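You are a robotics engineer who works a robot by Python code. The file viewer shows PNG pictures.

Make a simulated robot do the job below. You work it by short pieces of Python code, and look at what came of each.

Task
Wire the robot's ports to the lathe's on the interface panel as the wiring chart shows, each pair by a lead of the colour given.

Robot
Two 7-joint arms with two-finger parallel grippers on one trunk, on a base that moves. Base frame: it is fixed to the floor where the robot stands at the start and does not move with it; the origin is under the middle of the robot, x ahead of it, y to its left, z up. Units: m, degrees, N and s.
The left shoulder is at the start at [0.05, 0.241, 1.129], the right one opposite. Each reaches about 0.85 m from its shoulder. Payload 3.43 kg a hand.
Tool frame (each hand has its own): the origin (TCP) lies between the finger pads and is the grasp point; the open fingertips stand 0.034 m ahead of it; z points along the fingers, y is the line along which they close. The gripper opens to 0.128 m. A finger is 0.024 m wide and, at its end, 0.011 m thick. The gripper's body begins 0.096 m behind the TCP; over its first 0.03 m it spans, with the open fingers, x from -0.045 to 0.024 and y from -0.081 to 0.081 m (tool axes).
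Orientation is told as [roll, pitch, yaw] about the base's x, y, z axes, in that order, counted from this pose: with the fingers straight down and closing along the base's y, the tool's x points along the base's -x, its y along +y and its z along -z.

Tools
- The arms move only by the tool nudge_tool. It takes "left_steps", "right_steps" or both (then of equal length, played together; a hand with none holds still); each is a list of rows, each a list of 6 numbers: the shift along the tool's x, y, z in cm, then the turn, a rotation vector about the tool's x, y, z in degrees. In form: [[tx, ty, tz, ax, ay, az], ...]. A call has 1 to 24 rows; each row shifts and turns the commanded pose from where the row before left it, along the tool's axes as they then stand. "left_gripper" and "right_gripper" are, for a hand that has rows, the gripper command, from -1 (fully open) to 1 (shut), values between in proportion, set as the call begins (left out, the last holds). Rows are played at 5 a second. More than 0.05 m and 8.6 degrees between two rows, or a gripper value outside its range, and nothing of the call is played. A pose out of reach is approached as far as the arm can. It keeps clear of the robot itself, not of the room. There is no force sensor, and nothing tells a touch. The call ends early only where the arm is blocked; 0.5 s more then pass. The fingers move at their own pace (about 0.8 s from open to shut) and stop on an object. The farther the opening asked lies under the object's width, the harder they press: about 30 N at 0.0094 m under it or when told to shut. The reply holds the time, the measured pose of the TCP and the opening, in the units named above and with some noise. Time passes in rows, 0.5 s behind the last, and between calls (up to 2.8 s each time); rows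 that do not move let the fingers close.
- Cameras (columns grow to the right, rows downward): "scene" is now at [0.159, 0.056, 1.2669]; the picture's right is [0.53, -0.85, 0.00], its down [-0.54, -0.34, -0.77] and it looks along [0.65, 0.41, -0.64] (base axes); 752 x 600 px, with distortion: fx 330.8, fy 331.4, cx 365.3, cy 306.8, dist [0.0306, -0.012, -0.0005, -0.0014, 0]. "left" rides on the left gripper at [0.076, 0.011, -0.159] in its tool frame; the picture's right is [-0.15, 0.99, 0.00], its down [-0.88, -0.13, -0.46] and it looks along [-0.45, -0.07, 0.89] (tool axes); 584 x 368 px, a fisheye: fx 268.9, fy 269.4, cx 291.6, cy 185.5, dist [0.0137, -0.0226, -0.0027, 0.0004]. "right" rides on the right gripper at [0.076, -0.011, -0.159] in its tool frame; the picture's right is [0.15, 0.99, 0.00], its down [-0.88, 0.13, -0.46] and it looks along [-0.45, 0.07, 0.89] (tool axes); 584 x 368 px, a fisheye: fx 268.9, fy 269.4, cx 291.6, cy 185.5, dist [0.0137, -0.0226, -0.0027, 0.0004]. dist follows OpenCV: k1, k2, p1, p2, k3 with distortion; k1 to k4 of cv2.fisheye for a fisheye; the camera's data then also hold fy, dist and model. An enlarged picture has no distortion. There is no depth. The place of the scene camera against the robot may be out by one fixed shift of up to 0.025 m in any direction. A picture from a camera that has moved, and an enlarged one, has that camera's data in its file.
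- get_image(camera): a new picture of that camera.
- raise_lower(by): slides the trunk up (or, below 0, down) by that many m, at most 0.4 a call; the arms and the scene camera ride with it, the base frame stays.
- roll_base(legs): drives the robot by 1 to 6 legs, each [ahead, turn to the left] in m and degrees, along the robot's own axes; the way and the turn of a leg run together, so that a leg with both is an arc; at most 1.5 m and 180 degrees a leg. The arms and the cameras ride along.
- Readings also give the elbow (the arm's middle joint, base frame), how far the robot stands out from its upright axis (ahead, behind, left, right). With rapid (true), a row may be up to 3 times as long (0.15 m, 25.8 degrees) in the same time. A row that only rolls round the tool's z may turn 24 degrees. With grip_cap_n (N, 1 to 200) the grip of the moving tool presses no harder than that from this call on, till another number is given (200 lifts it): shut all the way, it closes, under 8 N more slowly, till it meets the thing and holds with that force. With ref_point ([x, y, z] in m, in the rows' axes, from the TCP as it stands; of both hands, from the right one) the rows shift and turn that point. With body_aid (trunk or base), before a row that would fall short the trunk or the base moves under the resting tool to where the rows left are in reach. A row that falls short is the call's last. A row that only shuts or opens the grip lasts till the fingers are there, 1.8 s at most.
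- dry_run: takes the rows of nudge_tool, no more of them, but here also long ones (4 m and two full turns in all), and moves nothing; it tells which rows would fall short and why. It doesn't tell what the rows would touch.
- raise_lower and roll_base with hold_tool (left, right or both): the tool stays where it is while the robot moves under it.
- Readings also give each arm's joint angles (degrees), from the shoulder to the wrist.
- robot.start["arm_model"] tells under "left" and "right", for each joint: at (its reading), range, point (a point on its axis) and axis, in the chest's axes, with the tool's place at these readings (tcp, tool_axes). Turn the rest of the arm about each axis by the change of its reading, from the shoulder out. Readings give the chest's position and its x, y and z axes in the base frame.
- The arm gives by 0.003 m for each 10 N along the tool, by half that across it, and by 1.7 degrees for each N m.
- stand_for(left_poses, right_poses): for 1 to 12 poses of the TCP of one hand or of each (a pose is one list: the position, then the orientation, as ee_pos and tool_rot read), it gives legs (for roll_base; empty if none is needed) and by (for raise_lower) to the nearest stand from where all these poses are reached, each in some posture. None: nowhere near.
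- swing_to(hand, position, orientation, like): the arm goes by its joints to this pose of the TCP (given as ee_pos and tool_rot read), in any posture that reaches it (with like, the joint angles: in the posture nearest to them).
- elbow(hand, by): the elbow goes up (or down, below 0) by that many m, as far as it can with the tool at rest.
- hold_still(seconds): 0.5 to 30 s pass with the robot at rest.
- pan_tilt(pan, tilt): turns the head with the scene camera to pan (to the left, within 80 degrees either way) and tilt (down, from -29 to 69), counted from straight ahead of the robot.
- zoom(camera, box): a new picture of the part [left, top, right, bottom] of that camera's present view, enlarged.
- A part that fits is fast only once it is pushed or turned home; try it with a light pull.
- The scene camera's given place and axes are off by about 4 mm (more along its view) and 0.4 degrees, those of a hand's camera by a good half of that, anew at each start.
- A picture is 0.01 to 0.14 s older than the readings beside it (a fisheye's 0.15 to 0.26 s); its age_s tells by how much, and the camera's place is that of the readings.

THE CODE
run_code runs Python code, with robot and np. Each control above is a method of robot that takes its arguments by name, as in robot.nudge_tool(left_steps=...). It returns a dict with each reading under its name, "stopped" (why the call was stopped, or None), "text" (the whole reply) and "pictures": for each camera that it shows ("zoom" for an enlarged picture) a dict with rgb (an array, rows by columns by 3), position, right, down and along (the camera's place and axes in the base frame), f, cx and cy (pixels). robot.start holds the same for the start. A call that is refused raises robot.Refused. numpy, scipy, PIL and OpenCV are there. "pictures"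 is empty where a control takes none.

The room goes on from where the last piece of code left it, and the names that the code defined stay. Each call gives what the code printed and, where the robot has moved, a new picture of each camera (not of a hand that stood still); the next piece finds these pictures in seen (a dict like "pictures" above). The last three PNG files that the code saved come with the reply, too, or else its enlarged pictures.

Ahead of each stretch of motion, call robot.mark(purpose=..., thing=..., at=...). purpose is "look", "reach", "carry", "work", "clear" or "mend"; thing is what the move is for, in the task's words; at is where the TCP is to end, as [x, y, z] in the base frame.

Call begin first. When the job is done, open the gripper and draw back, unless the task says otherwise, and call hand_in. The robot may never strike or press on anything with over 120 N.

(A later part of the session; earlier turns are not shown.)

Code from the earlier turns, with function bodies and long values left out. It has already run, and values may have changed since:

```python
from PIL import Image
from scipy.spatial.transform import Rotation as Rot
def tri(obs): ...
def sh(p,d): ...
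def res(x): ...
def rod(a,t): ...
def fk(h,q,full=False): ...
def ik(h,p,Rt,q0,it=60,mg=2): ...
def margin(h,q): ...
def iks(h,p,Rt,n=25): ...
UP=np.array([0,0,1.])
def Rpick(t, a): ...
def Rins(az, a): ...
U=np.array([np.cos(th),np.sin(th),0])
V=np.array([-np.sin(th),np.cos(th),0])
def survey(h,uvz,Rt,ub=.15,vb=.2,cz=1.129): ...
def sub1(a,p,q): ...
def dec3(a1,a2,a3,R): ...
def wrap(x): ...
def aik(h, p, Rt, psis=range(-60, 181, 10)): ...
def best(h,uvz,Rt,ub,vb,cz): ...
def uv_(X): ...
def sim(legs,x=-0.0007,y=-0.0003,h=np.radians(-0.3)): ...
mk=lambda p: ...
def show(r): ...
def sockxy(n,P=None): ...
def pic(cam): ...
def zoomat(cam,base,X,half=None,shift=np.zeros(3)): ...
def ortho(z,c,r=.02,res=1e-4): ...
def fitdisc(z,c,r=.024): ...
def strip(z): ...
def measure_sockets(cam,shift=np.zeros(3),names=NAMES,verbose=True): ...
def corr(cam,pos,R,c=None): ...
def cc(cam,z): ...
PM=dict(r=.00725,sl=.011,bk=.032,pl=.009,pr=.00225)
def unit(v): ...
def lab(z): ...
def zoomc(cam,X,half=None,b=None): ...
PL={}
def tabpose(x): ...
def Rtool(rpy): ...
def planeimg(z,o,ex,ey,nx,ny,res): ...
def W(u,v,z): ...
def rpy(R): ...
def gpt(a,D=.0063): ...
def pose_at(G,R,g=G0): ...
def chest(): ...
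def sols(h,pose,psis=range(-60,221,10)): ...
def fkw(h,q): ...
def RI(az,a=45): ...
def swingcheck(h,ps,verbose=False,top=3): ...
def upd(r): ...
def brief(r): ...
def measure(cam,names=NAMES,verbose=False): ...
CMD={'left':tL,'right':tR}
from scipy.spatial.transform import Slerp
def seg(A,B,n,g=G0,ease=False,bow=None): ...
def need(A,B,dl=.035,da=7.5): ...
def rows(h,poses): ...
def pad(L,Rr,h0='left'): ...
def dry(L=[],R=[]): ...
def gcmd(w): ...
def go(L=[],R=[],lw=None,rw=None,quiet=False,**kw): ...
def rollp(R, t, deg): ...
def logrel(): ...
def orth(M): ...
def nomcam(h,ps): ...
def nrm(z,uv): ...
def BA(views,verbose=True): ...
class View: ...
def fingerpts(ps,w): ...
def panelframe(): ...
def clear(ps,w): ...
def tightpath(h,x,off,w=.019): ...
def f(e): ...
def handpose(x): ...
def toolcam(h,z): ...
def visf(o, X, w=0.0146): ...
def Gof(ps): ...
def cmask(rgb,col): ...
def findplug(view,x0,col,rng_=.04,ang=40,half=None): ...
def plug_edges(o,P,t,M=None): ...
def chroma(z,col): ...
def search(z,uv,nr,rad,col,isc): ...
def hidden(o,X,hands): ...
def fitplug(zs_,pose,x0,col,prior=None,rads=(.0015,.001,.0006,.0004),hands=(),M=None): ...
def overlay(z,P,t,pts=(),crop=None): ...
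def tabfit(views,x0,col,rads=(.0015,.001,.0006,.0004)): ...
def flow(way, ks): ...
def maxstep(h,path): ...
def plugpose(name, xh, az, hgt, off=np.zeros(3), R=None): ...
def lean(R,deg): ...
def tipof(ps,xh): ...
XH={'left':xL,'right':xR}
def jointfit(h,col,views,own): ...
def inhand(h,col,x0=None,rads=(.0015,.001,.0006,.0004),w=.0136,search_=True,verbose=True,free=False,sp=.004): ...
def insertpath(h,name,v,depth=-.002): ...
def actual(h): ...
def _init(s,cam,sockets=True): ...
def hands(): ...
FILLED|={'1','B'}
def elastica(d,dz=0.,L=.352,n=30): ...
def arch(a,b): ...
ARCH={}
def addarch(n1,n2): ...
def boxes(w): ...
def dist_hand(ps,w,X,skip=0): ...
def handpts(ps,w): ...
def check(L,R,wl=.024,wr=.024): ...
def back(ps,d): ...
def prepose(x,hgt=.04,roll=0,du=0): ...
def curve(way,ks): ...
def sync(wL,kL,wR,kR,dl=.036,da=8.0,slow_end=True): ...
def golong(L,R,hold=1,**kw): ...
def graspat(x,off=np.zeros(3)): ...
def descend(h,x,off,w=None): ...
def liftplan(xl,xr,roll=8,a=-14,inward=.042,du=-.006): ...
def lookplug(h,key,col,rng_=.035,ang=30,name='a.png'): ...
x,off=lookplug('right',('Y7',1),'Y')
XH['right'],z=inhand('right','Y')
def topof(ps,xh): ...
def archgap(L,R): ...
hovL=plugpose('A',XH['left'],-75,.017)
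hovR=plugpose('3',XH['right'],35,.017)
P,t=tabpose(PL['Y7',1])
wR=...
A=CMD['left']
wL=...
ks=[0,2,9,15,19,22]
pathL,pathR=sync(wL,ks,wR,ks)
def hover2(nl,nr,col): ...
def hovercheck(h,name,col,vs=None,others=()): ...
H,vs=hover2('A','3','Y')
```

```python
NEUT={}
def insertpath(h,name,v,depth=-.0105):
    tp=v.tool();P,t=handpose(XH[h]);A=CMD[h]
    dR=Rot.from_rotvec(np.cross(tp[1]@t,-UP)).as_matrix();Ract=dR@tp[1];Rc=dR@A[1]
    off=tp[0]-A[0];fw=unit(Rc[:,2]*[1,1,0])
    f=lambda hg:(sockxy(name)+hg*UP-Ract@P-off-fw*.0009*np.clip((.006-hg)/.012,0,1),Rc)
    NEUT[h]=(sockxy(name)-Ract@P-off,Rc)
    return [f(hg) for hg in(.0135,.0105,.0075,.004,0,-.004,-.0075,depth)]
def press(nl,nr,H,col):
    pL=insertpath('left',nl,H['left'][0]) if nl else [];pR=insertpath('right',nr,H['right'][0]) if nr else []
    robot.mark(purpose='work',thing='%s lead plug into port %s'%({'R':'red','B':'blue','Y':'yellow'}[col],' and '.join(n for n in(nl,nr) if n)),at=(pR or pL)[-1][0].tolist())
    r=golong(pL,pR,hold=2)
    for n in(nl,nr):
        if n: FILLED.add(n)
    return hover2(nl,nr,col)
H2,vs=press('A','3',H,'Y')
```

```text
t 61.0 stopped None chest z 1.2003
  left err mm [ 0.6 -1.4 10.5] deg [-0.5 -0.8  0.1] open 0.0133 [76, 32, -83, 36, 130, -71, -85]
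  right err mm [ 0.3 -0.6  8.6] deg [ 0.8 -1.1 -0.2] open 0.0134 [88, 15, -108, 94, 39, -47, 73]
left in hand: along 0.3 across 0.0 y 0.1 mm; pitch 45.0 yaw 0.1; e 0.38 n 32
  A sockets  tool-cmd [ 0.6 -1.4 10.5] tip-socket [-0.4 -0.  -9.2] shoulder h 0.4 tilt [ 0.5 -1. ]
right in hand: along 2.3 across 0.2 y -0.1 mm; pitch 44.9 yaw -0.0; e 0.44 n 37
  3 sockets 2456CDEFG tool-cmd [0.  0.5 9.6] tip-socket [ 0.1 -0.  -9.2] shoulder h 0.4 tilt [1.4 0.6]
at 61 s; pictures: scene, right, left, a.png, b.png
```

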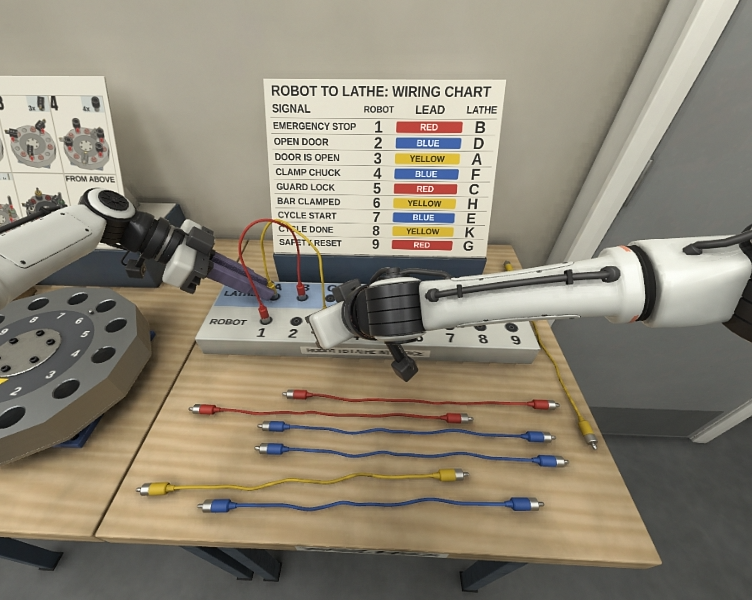

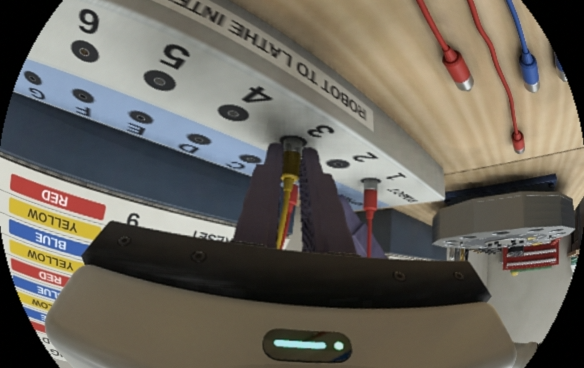

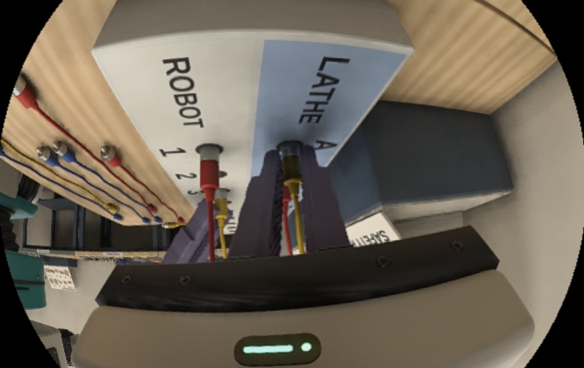

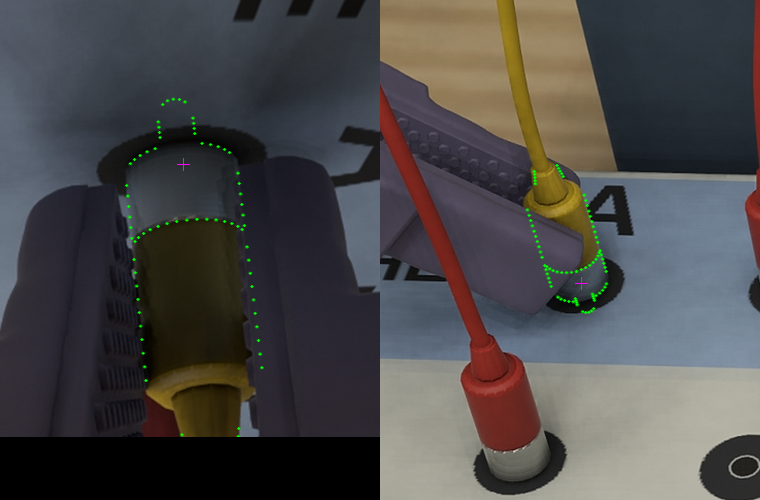

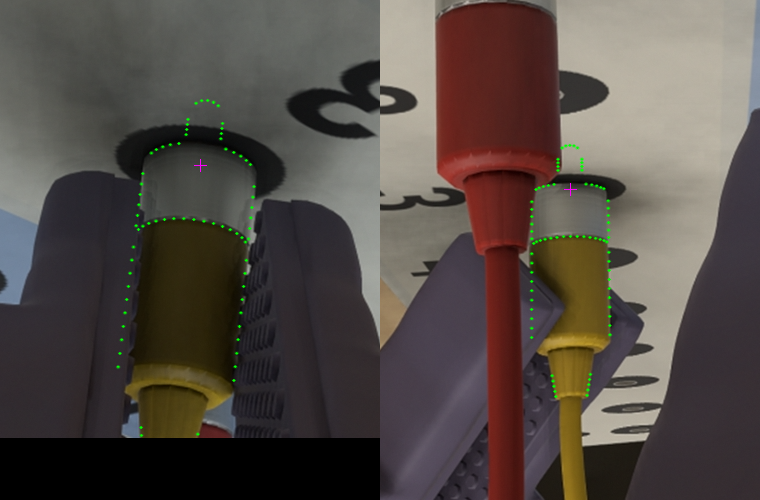

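```python
addarch('3','A')
def relook(keys,col,vs):
    for key in keys:
        P,t=tabpose(PL[key])
        if hidden(vs.p,np.array([P,P-.03*t]),hands()).any(): print(key,'hidden');continue
        x,e,n,zz=tabfit([vs],findplug(vs,PL[key],col,.015,12),col);print(key,uv_(x[:3]),'moved',uv_(1e3*(x[:3]-PL[key][:3])),round(e,2),n)
        if n>55 and e<.8: PL[key]=x
def release(hs,col,w=.023):
    nm={'R':'red','B':'blue','Y':'yellow'}[col]
    tg={h:(NEUT[h][0]+.0012*UP,NEUT[h][1]) for h in hs}
    robot.mark(purpose='clear',thing=nm+' lead plug',at=back(tg[hs[0]],.045)[0].tolist())
    p={h:(seg(CMD[h],tg[h],2) if h in hs else []) for h in('left','right')}
    go(p['left'],p['right'])
    r=go([CMD['left']] if 'left' in hs else [],[CMD['right']] if 'right' in hs else [],lw=w if 'left' in hs else None,rw=w if 'right' in hs else None)
    assert all(r[h+'_opening']>w-.003 for h in hs)
def down(x):
    B=graspat(x);return [(B[0]+d*UP,B[1]) for d in(.012,.005,.0015,0)]
relook([('R6',0),('R6',1)],'R',vs)
A=(NEUT['left'][0]+.0012*UP,NEUT['left'][1]);B=(NEUT['right'][0]+.0012*UP,NEUT['right'][1])
wL=[A,back(A,.05),pose_at(W(.755,.50,.96),RI(-80,52)),pose_at(W(.655,.42,.935),Rpick(V,2)),prepose(PL['R6',0],.022)]
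waitR=pose_at(W(.648,-.075,.94),Rpick(-V,5))
wR=[B,back(B,.05),pose_at(W(.69,.16,.96),RI(60,58)),waitR]
pathL,pathR=sync(wL,[0,3,7,14,21],wR,[0,3,9,18],slow_end=False);pathL+=down(PL['R6',0])
sv=dict(CMD);CMD.update(left=A,right=B);check(pathL,pathR);CMD.update(sv);print(len(pathL))
```

```text
('R6', 0) [0.652 0.361 0.847] moved [-0.427 -0.113 -0.001] 0.36 80
('R6', 1) [ 0.648 -0.07   0.847] moved [-0.146  0.155 -0.   ] 0.32 76
arch L [13, 30, 42, 59, 72, 73, 73, 76, 53, 45, 46, 51, 47, 47, 48, 59, 59, 59, 59, 59]
arch R [11, 29, 54, 83, 116, 150, 182, 210, 238, 268, 301, 320, 339, 350, 350, 350, 350, 350, 350, 350]
hands [115, 148, 186, 225, 265, 296, 317, 332, 341, 329, 313, 288, 244, 201, 152, 113, 114, 114, 115, 115]
table/panel [ 1.  24.1] [72.3 27.3] steps (np.float64(3.5), np.float64(7.9)) (np.float64(3.5), np.float64(7.8))
20
at 61 s; pictures: 1037_zoom.png, 1038_zoom.png, 1039_zoom.png
```

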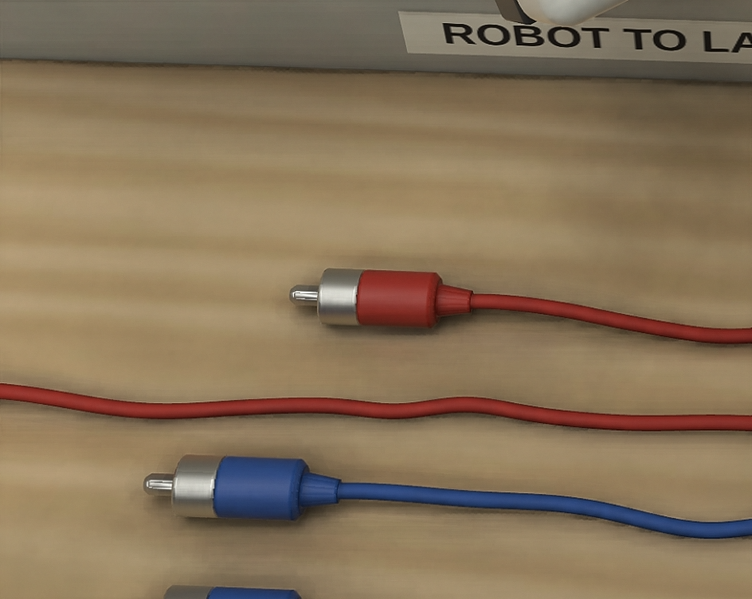

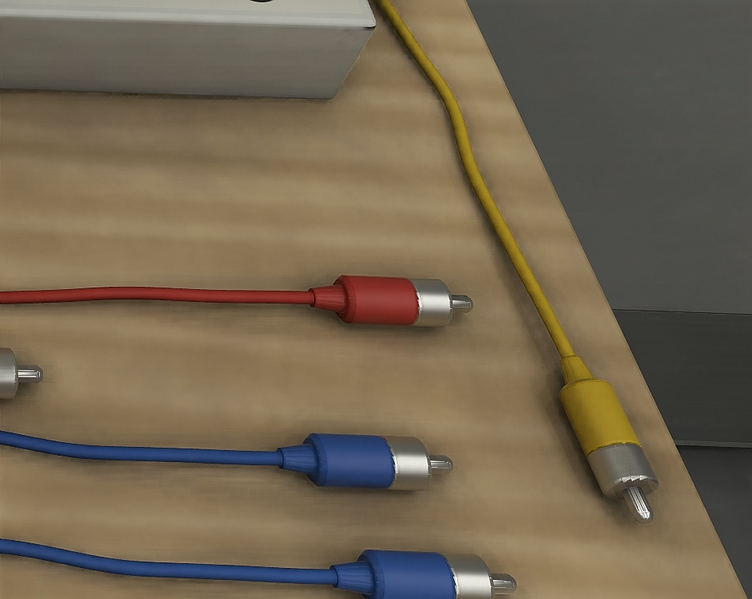

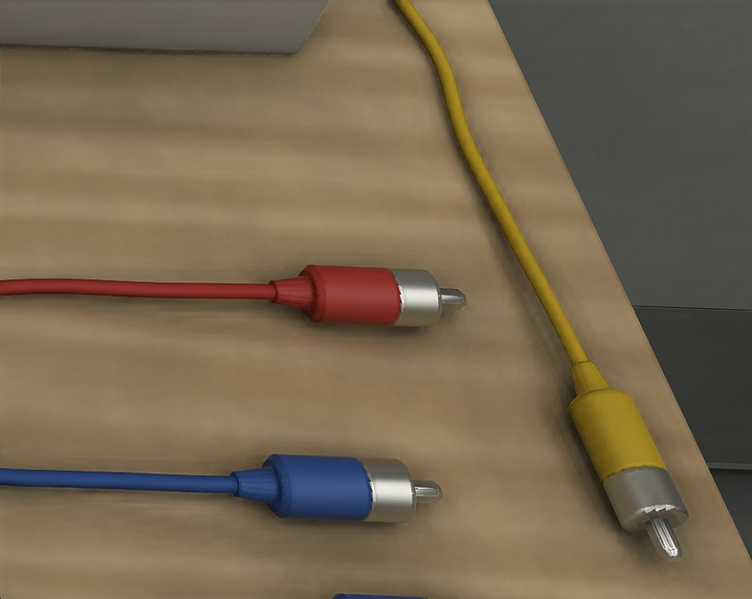

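```python
release(['left','right'],'Y')
pathL,pathR=sync(wL,[0,3,7,14,21],wR,[0,3,9,18]);pathL+=down(PL['R6',0])
def dryok(L=[],R=[]):
    L,R=pad(list(L),list(R));n=max(len(L),len(R))
    if n>24:
        idx=np.unique(np.round(np.linspace(0,n-1,24)).astype(int));L=[L[i] for i in idx] if L else L;R=[R[i] for i in idx] if R else R
    kw={}
    if L: kw['left_steps']=rows('left',L)
    if R: kw['right_steps']=rows('right',R)
    t=robot.dry_run(**kw)['text'];ok=t.strip()=='every row is in reach'
    if not ok: print(t)
    return ok
if dryok(pathL,pathR):
    robot.mark(purpose='reach',thing='red lead, left plug',at=pathL[-1][0].tolist())
    r=golong(pathL,pathR)
    xx,z=inhand('left','R',w=.023,free=True);Image.fromarray(overlay(z,*handpose(xx))).save('a.png')
```

```text
t 61.8 stopped None chest z 1.2003
  left err mm [ 0.4 -0.7 -0.9] deg [0.3 0.  0.1] open 0.0133 [77, 32, -84, 38, 129, -70, -83]
  right err mm [-0.7  0.6 -1.4] deg [ 0.  -0.1 -0.2] open 0.0134 [88, 14, -108, 94, 42, -47, 71]
t 62.8 stopped None chest z 1.2007
  left err mm [ 1.9 -0.   1.4] deg [-0.3  0.1  0.1] open 0.0228 [77, 32, -83, 37, 130, -71, -84]
  right err mm [0.3 1.1 0.1] deg [ 0.  -0.1 -0.2] open 0.0228 [88, 14, -108, 94, 42, -47, 71]
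t 67.3 stopped None chest z 1.2076
  left err mm [0.8 0.2 0.1] deg [-0.2 -0.2  0.1] open 0.0228 [86, -8, -119, 66, 83, -105, -18]
  right err mm [-0.1  0.8  0.6] deg [-0.2  0.3  0.2] open 0.0228 [114, 54, -122, 107, 97, -79, -40]
left in hand: along 0.0 across -0.0 y -0.6 mm; pitch 45.1 yaw 0.4; e 0.85 n 75
at 67 s; pictures: scene, right, left, a.png
```

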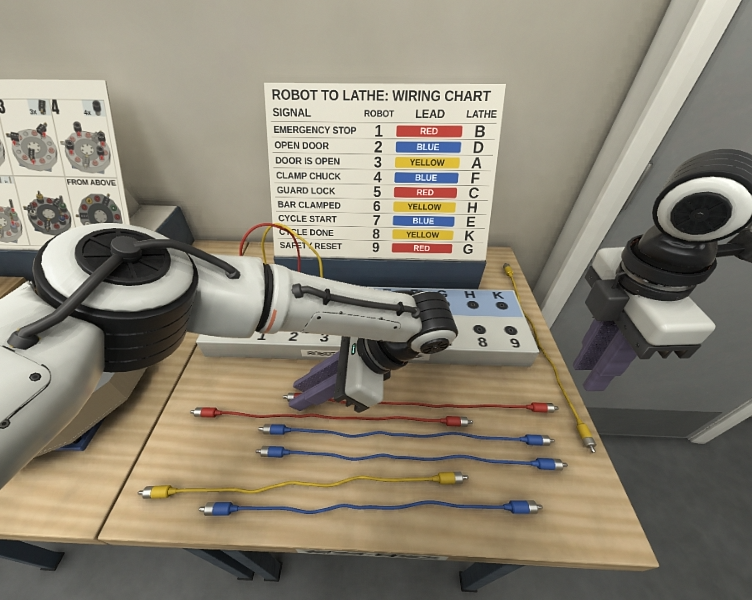

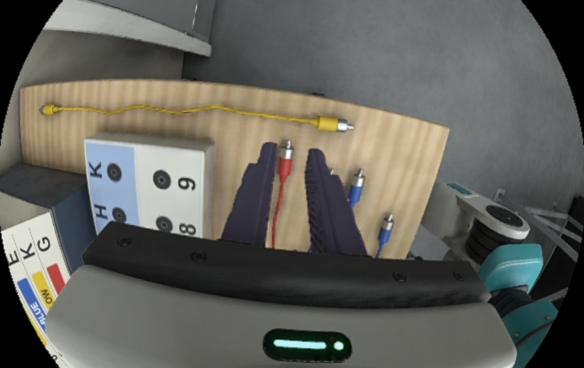

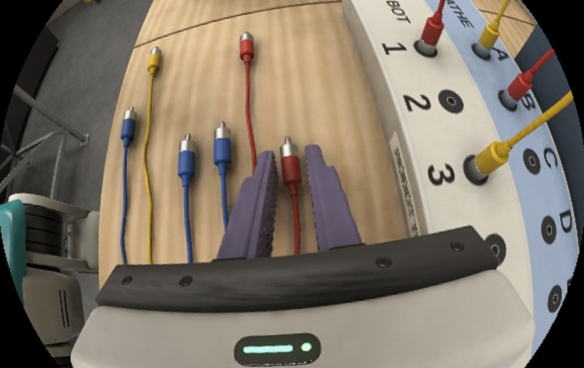

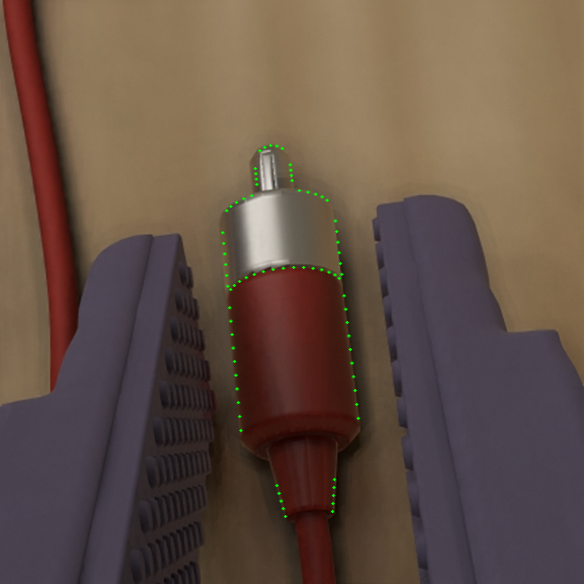

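```python
NM={'R':'red','B':'blue','Y':'yellow'}
def closelift(lead,col,**kw):
    r=go([CMD['left']],lw=0);assert .012<r['left_opening']<.0155
    XH['left'],z=inhand('left',col);Image.fromarray(overlay(z,*handpose(XH['left']))).save('b.png')
    pathL,pathR=liftplan(PL[lead,0],PL[lead,1],**kw);check(pathL,pathR,.0146,.023)
    if dryok(pathL,pathR):
        robot.mark(purpose='reach',thing=NM[col]+' lead, right plug',at=graspat(PL[lead,1])[0].tolist())
        r=golong(pathL,pathR)
        return lookplug('right',(lead,1),col)
x,off=closelift('R6','R',roll=2,du=0,inward=.037)
```

```text
t 68.1 stopped None chest z 1.2076
  left err mm [ 0.8  0.3 -0. ] deg [-0.2 -0.2  0.1] open 0.0136 [86, -8, -119, 66, 83, -105, -18]
left in hand: along 0.5 across -0.1 y 0.1 mm; pitch 45.0 yaw 0.3; e 0.89 n 43
arch L [57, 53, 50, 49, 49, 50, 50, 51, 51, 51]
arch R [350, 348, 325, 299, 271, 242, 216, 194, 176, 155]
hands [125, 139, 132, 117, 114, 126, 133, 129, 121, 100]
table/panel [14.8 48.8] [41.  53.3] steps (np.float64(1.5), np.float64(7.8)) (np.float64(1.2), np.float64(7.0))
t 70.7 stopped None chest z 1.1997
  left err mm [1.3 0.7 1.3] deg [ 0.1 -0.1  0.2] open 0.0136 [87, 37, -94, 102, 91, -71, -29]
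  right err mm [-0.9 -0.2 -1.6] deg [ 0.2  0.4 -0.2] open 0.0228 [102, 16, -130, 93, 90, -97, -15]
('R6', 1) [ 0.648 -0.074  0.847] yaw -90.8 moved [ 0.113 -4.665  0.007] e 0.72 n 79 9HK off [-0.228 -0.433 -1.113]
at 71 s; pictures: scene, right, left, b.png, a.png
```

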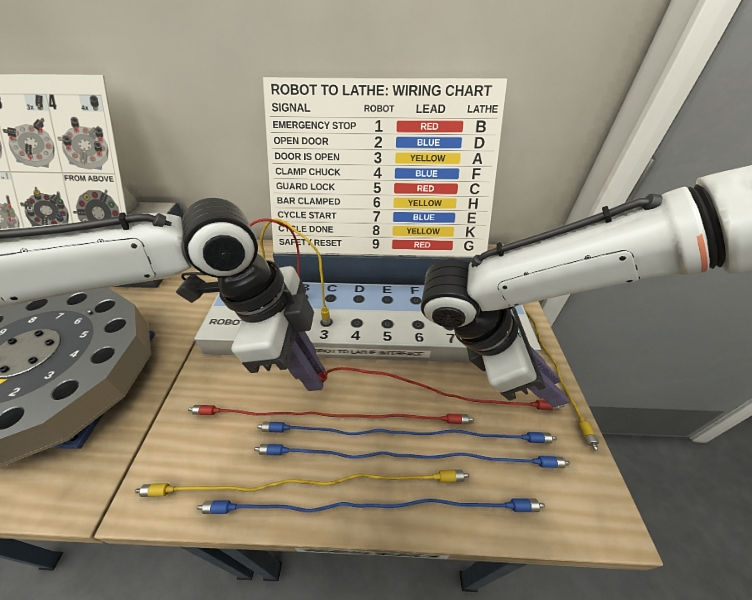

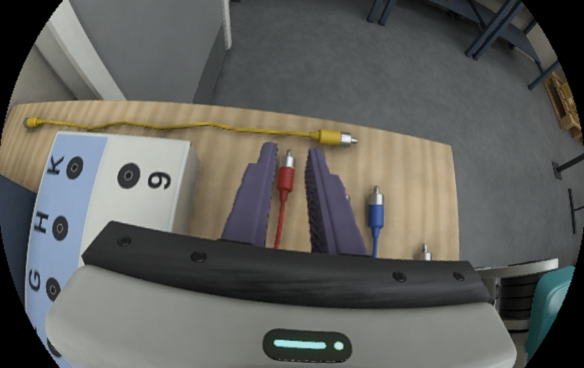

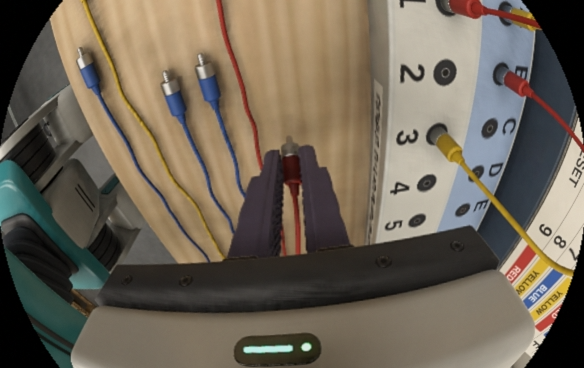

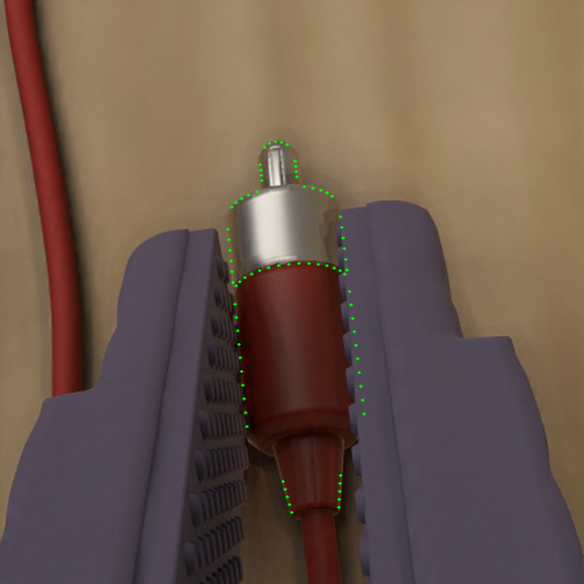

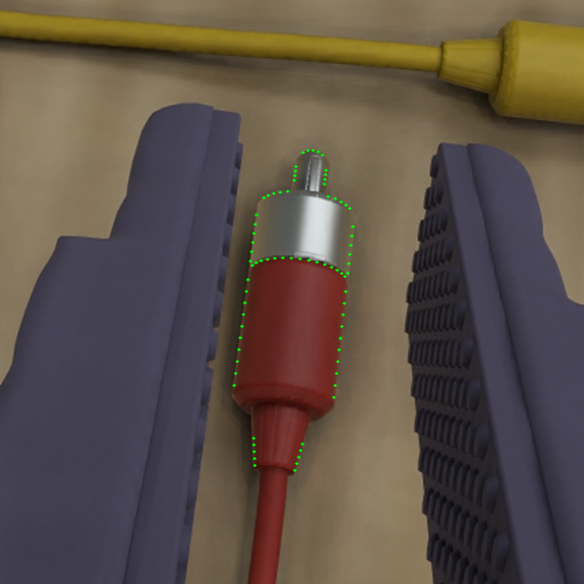

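```python
def graspright(x,off,col):
    r=go(R=descend('right',x,off));r=go(R=[CMD['right']],rw=0);assert .012<r['right_opening']<.0155
    XH['right'],z=inhand('right',col);Image.fromarray(overlay(z,*handpose(XH['right']))).save('a.png')
graspright(x,off,'R')
def leadhand(L,R):
    out=[]
    for a,b in zip(*pad(list(L),list(R))):
        A,B=topof(a,XH['left']),topof(b,XH['right'])
        if np.linalg.norm(A-B)>.28: out.append('-');continue
        Y=arch(np.round(A,3),np.round(B,3));out.append(int(min(dist_hand(a,.0146,Y,4),dist_hand(b,.0146,Y,4))*1e3))
    print('lead to hand bodies',out)
hovR=plugpose('C',XH['right'],75,.017)
A=CMD['right'];P,t=tabpose(PL['R6',1])
wR=[A,pose_at(Gof(A)+W(0,.008,.022),Rpick(t,38)),pose_at(W(.69,.07,.945),Rpick(-V,-15)),pose_at(W(.80,.195,.955),RI(78)),pose_at(W(.842,.285,.945),RI(75)),hovR]
A=CMD['left']
waitL=pose_at(W(.66,.275,.93),RI(-35))
wL=[A,pose_at(Gof(A)+W(0,0,.006),A[1]),pose_at(W(.655,.31,.925),RI(-70,55)),waitL]
pathL,pathR=sync(wL,[0,2,9,18],wR,[0,2,9,15,19,22]);check(pathL,pathR,.0146,.0146);archgap(pathL,pathR);leadhand(pathL,pathR);print(dryok(pathL,pathR))
```

```text
t 71.9 stopped None chest z 1.2034
  right err mm [-0.   1.2 -0.7] deg [-0.2  0.2  0.2] open 0.0228 [98, 14, -132, 90, 88, -94, -14]
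t 72.7 stopped None chest z 1.2034
  right err mm [-0.   1.4 -0.6] deg [-0.2  0.2  0.2] open 0.0136 [98, 14, -132, 90, 88, -94, -14]
right in hand: along 0.3 across -0.1 y -0.3 mm; pitch 45.0 yaw 0.2; e 0.83 n 42
arch L [53, 54, 55, 55, 53, 55, 59, 64, 71, 77, 85, 94, 103, 104, 105, 106, 106, 106]
arch R [166, 193, 222, 243, 253, 253, 253, 249, 222, 195, 168, 137, 106, 78, 57, 48, 44, 38]
hands [114, 140, 176, 216, 235, 250, 252, 231, 208, 187, 171, 158, 147, 140, 140, 132, 119, 106]
table/panel [52.1 55.6] [18.7 23.2] steps (np.float64(0.9), np.float64(5.4)) (np.float64(3.6), np.float64(8.0))
lead to arches ['d0.32', 'd0.31', 'd0.30', 132, 122, 119, 119, 118, 118, 118, 116, 118, 108, 92, 75, 52, 40, 30]
lead to hand bodies ['-', '-', '-', '-', 37, 43, 49, 55, 59, 64, 68, 66, 67, 64, 56, 48, 44, 43]
True
at 73 s; pictures: scene, right, a.png
```

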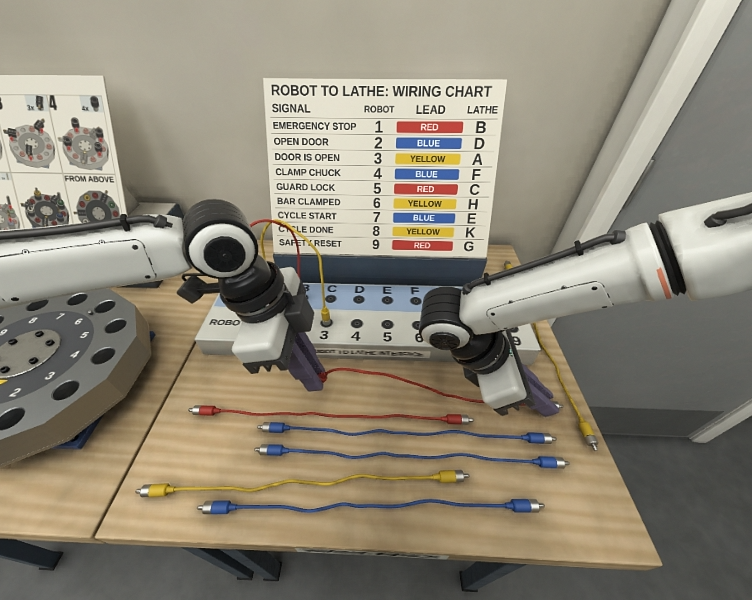

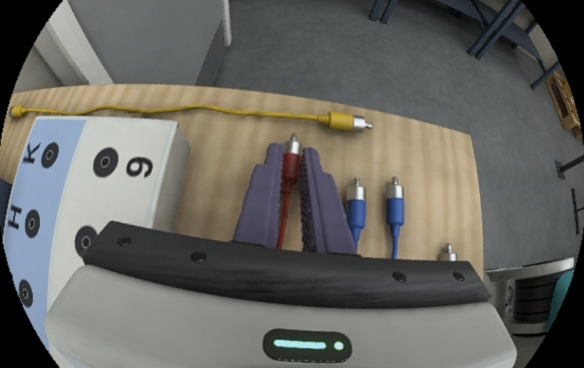

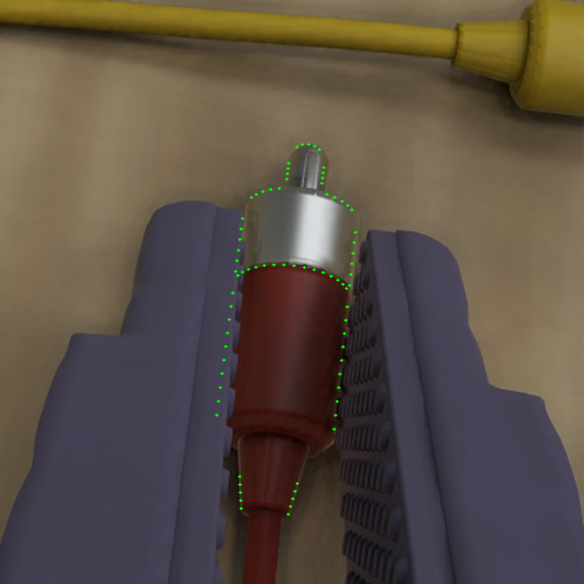

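```python
robot.mark(purpose='carry',thing='red lead to port C',at=hovR[0].tolist())
r=golong(pathL,pathR)
H,vs=hover2(None,'C','R')
Image.fromarray(vs.zoom(W(.78,.3,.98),110)['rgb']).save('c.png')
```

```text
t 76.9 stopped None chest z 1.1988
  left err mm [ 0.1 -0.3 -0.4] deg [ 0.1 -0.2  0.1] open 0.0136 [70, 49, -88, 132, 36, -60, 56]
  right err mm [ 0.4 -0.5 -0.3] deg [-0.1 -0.  -0.2] open 0.0136 [83, 11, -96, 50, 122, -45, -50]
right in hand: along 0.1 across 0.2 y -0.1 mm; pitch 44.8 yaw 0.2; e 0.63 n 46
  C sockets 4CD tool-cmd [-0.   0.6 -0.6] tip-socket [-0.5  0.3  7. ] shoulder h 16.6 tilt [-0.3 -0.2]
at 77 s; pictures: scene, right, left, b.png, c.png
```

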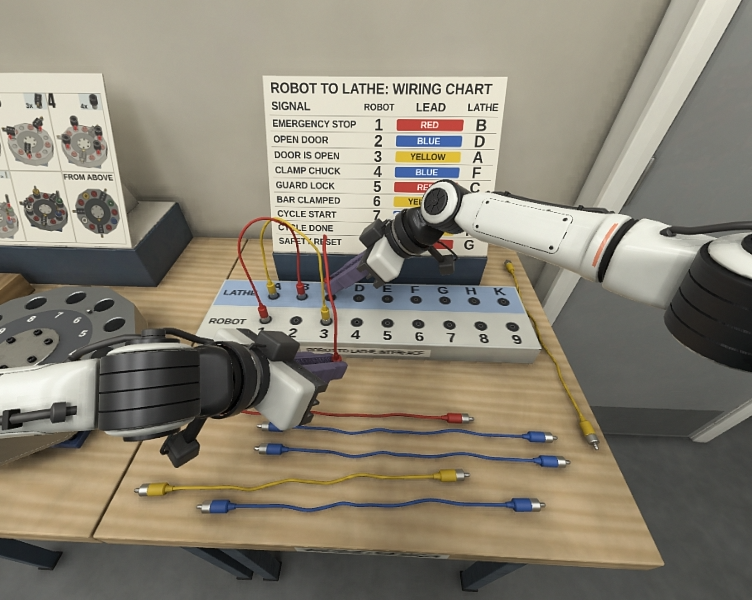

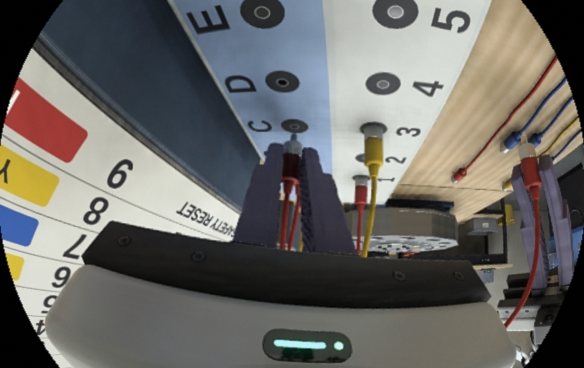

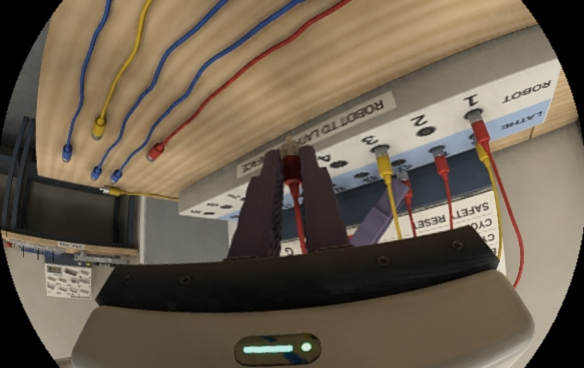

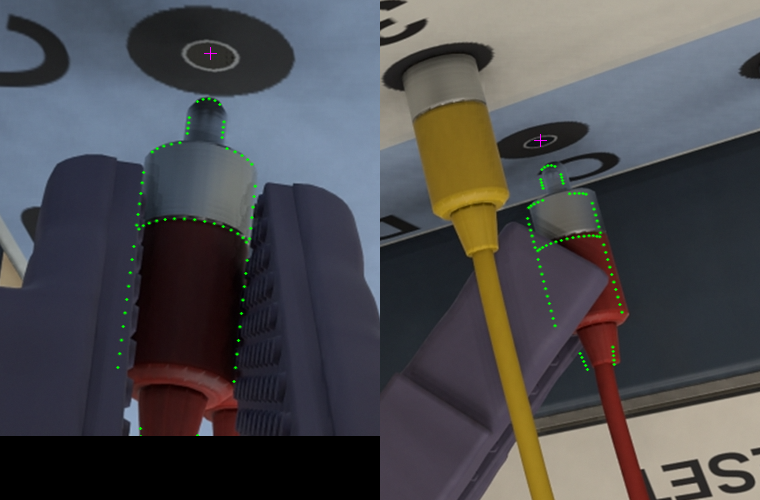

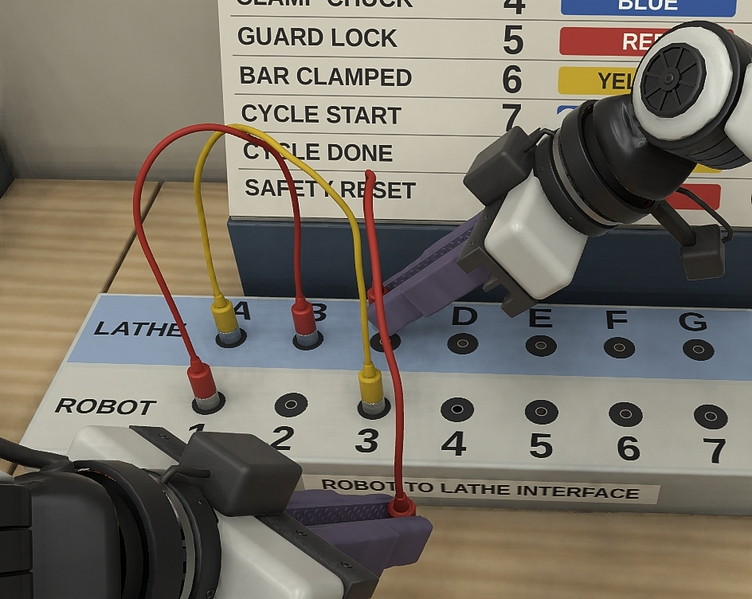

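```python
H2,vs=press(None,'C',H,'R')
addplug=lambda n:ARCH.__setitem__(n,sockxy(n)+np.outer(np.arange(.01,.12,.01),UP))
addplug('C')
relook([('B4',0),('B4',1)],'B',vs)
B=(NEUT['right'][0]+.0012*UP,NEUT['right'][1])
hovL=plugpose('5',XH['left'],-20,.017)
wL=[CMD['left'],pose_at(W(.72,.225,.945),RI(-26)),pose_at(W(.772,.198,.94),RI(-20)),hovL]
waitR=pose_at(W(.62,-.05,.94),Rpick(-V,5))
wR=[B,back(B,.05),pose_at(W(.80,.13,.965),RI(78,52)),pose_at(W(.70,.0,.96),Rpick(-V,-15)),waitR]
pathL,pathR=sync(wL,[3,10,15,18],wR,[0,3,8,13,18])
sv=dict(CMD);CMD.update(right=B);check(pathL,pathR,.0146,.023);CMD.update(sv);print(len(pathL))
```

```text
t 78.9 stopped None chest z 1.1989
  right err mm [ 0.4 -0.3 10.8] deg [1.  0.  0.1] open 0.0136 [80, 11, -94, 49, 122, -44, -53]
right in hand: along 0.1 across 0.0 y -0.2 mm; pitch 44.9 yaw 0.2; e 0.36 n 35
  C sockets 45DE tool-cmd [-0.1  0.2  9.8] tip-socket [ 0.1 -0.4 -9.3] shoulder h 0.3 tilt [0.4 0.9]
('B4', 0) hidden
('B4', 1) [ 0.594 -0.044  0.847] moved [-0.247  0.065 -0.001] 0.25 78
arch L [106, 106, 99, 94, 90, 86, 84, 82, 82, 80, 73, 63, 56, 51, 49]
arch R [12, 28, 56, 83, 115, 148, 182, 216, 248, 276, 303, 325, 332, 336, 337]
hands [110, 126, 123, 117, 115, 113, 115, 124, 141, 163, 154, 147, 148, 146, 143]
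table/panel [68.4 23.4] [70.6 25.6] steps (np.float64(1.7), np.float64(1.8)) (np.float64(3.4), np.float64(6.4))
15
at 79 s; pictures: scene, right, b.png
```

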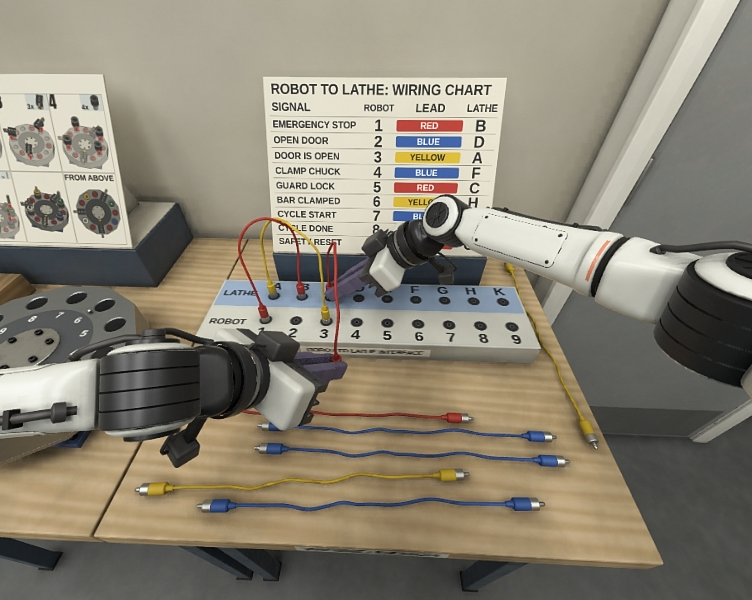

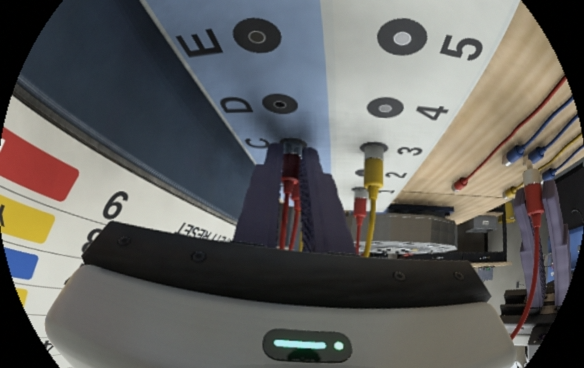

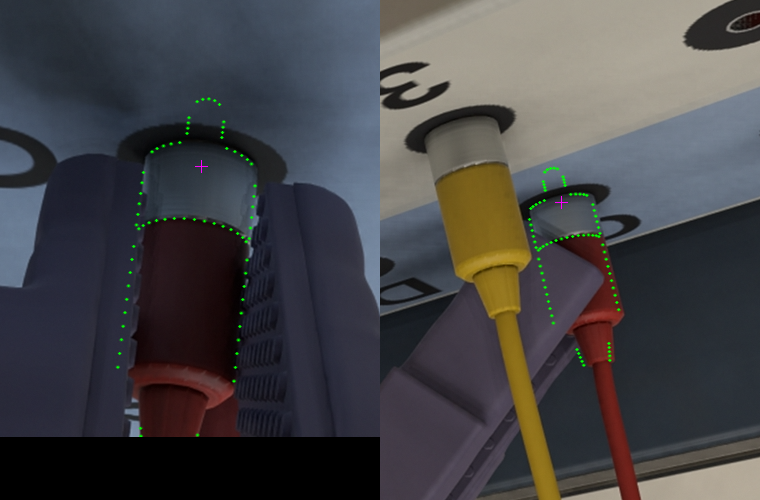

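```python
release(['right'],'R')
if dryok(pathL,pathR):
    robot.mark(purpose='carry',thing='red lead to port 5',at=hovL[0].tolist())
    r=golong(pathL,pathR)
    H,vs=hover2('5',None,'R')
    Image.fromarray(vs.zoom(W(.8,.28,.98),110)['rgb']).save('c.png')
```

```text
t 79.6 stopped None chest z 1.2006
  right err mm [ 0.6 -1.2 -1.5] deg [-0.   0.2  0.2] open 0.0136 [82, 10, -97, 48, 124, -44, -52]
t 80.5 stopped None chest z 1.2009
  right err mm [ 1.3  0.  -0.4] deg [-0.   0.2  0.1] open 0.0226 [82, 10, -97, 48, 124, -44, -52]
t 84.2 stopped None chest z 1.1999
  left err mm [-0.3  0.   1.9] deg [ 0.2 -0.2 -0.4] open 0.0136 [71, 21, -85, 102, 33, -69, 65]
  right err mm [-0.4 -1.6  0.1] deg [-0.2 -0.  -0.2] open 0.0226 [111, 56, -114, 114, 95, -83, -32]
left in hand: along 0.4 across 0.3 y 0.0 mm; pitch 44.8 yaw -0.0; e 1.11 n 44
  5 sockets 2456789DGHK tool-cmd [-0.5 -0.2  1.6] tip-socket [-0.8  0.   9.2] shoulder h 18.8 tilt [-0.2  0.2]
at 84 s; pictures: scene, right, left, a.png, c.png
```

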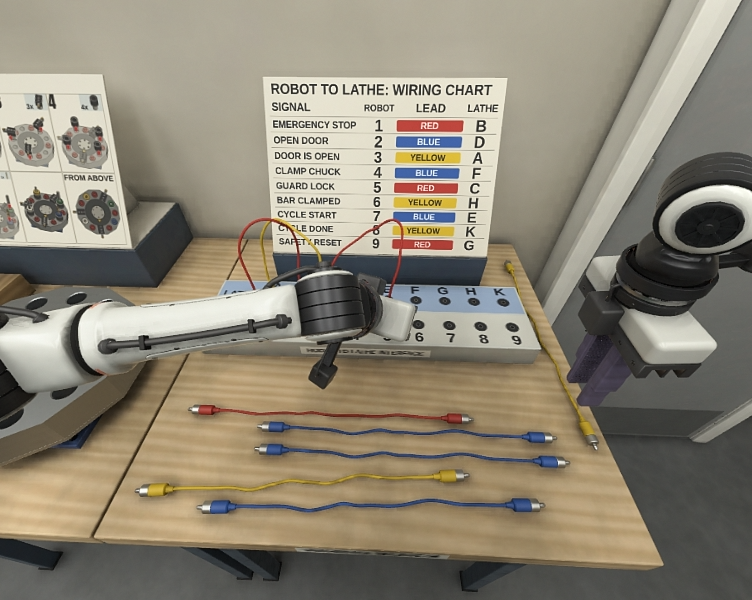

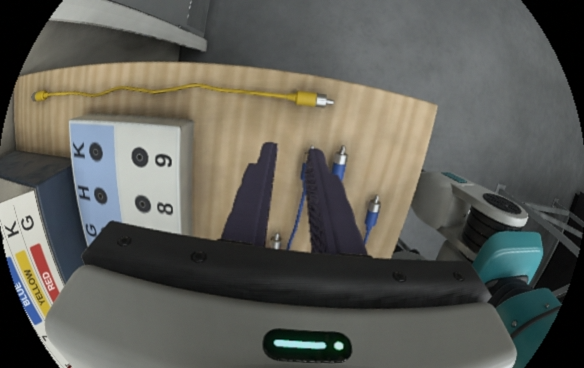

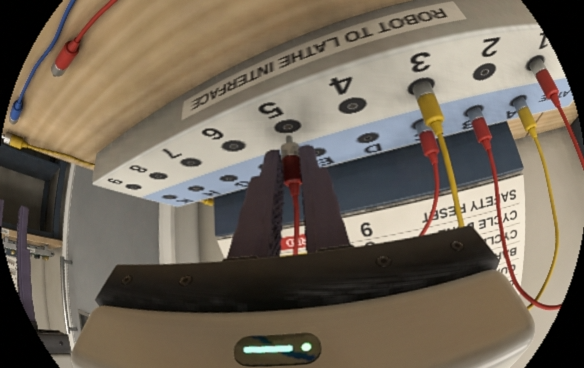

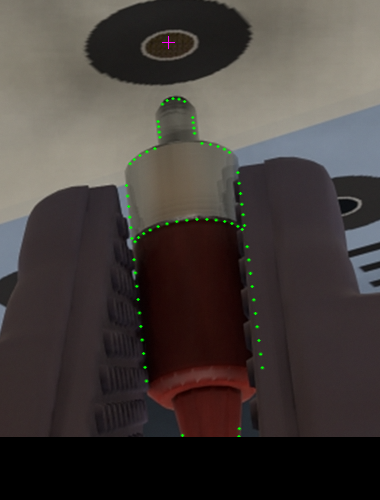

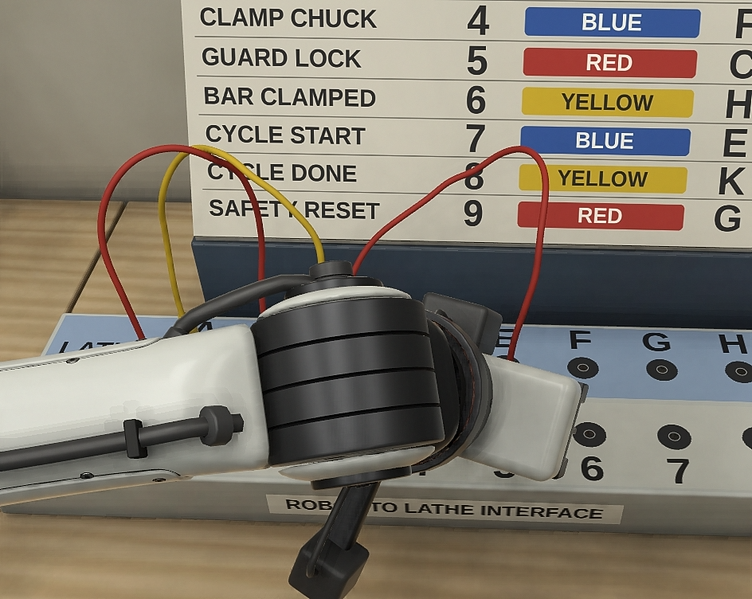

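```python
H2,vs=press('5',None,H,'R')
ARCH.pop('C');addarch('5','C')
relook([('B4',0),('B4',1)],'B',vs)
zA=vs.zoom(W(.8,.26,.98),100);Image.fromarray(zA['rgb']).save('c.png')
```

```text
t 86.3 stopped None chest z 1.2006
  left err mm [-0.2 -0.1 13.3] deg [-0.2 -1.3  0.2] open 0.0136 [68, 21, -86, 101, 28, -67, 66]
left in hand: along 0.3 across 0.2 y 0.1 mm; pitch 44.9 yaw -0.0; e 0.62 n 34
  5 sockets 246789DGHK tool-cmd [-0.1 -0.5 11.8] tip-socket [ 0.6 -0.3 -9.3] shoulder h 0.3 tilt [ 1.1 -0.7]
('B4', 0) [0.597 0.386 0.847] moved [-0.344 -0.317 -0.001] 0.27 76
('B4', 1) [ 0.594 -0.044  0.847] moved [ 0.139 -0.073 -0.   ] 0.31 77
at 86 s; pictures: scene, left, a.png, c.png
```

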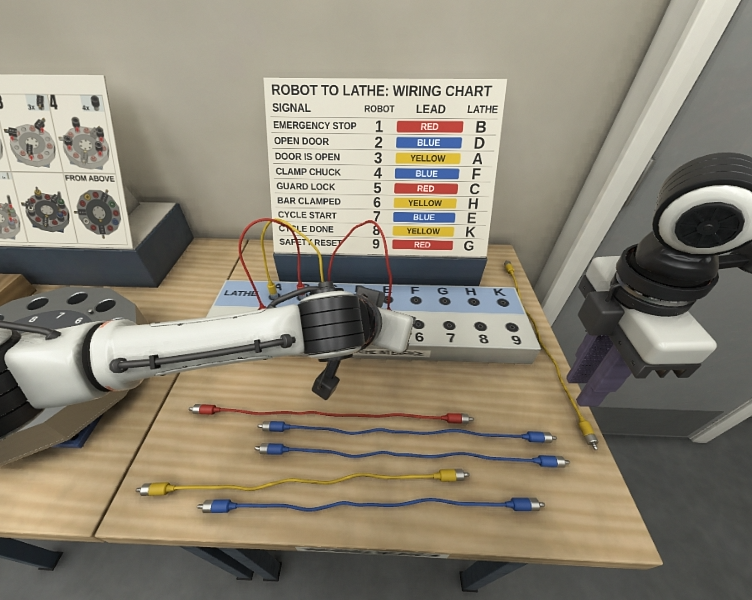

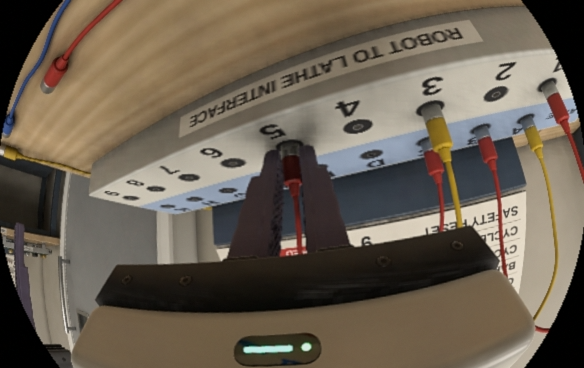

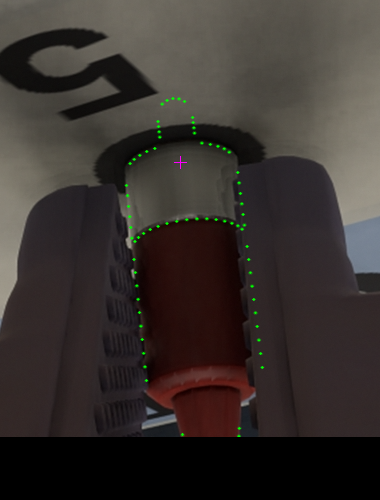

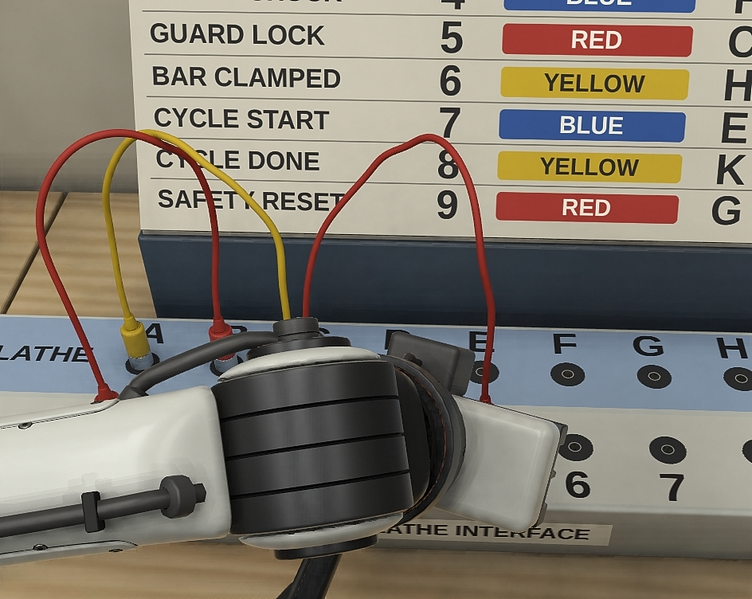

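```python
def midR(A,B,f=.5): return Slerp([0,1],Rot.from_matrix([A,B]))(f).as_matrix()
release(['left'],'R')
A=CMD['left'];xg=PL['B4',0].copy();xg[:3]-=.0007*U;pre=prepose(xg,.022)
wL=[A,back(A,.045),pose_at(W(.665,.30,.935),midR(A[1],pre[1])),pre]
waitR=pose_at(W(.594,-.055,.94),Rpick(-V,5))
pathL,pathR=sync(wL,[0,3,11,19],[CMD['right'],waitR],[3,15]);pathL+=down(xg);check(pathL,pathR)
print([max([int(x[0]) for x in sols('left',p) if x[2][5]<0],default=None) for p in pathL[::2]])
if dryok(pathL,pathR):
    robot.mark(purpose='reach',thing='blue lead, left plug',at=pathL[-1][0].tolist())
    r=golong(pathL,pathR)
    xx,z=inhand('left','B',w=.023,free=True);Image.fromarray(overlay(z,*handpose(xx))).save('a.png')
```

```text
t 87.1 stopped None chest z 1.1994
  left err mm [-1.1 -1.9  0.7] deg [-0.2 -0.3  0.2] open 0.0136 [69, 21, -86, 100, 30, -67, 65]
t 87.7 stopped None chest z 1.1997
  left err mm [-1.  -1.9  0.9] deg [-0.2 -0.1  0.1] open 0.0224 [69, 21, -86, 100, 30, -67, 65]
arch L [12, 28, 51, 68, 70, 71, 74, 80, 84, 84, 83, 82, 83, 87, 90, 92, 94, 97, 97, 97, 97, 97]
arch R [237, 237, 239, 240, 241, 242, 243, 244, 245, 247, 248, 249, 251, 251, 251, 251, 251, 251, 251, 251, 251, 251]
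hands [145, 152, 166, 176, 184, 191, 196, 199, 195, 185, 175, 165, 154, 147, 133, 126, 122, 119, 119, 120, 120, 121]
table/panel [ 1.  22.7] [95.6 87. ] steps (np.float64(2.6), np.float64(7.6)) (np.float64(0.4), np.float64(0.0))
[39, 30, 31, 35, 37, 29, 27, 19, 17, 15, 15]
t 92.5 stopped None chest z 1.2057
  left err mm [0.7 0.2 1.6] deg [-0.3 -0.2  0.2] open 0.0224 [91, -2, -123, 85, 90, -102, -6]
  right err mm [ 0.6  0.4 -0.2] deg [-0.1 -0.  -0.2] open 0.0226 [112, 59, -116, 120, 94, -83, -30]
left in hand: along 0.1 across 0.1 y 0.6 mm; pitch 45.1 yaw 0.1; e 0.48 n 76
at 93 s; pictures: scene, right, left, a.png
```

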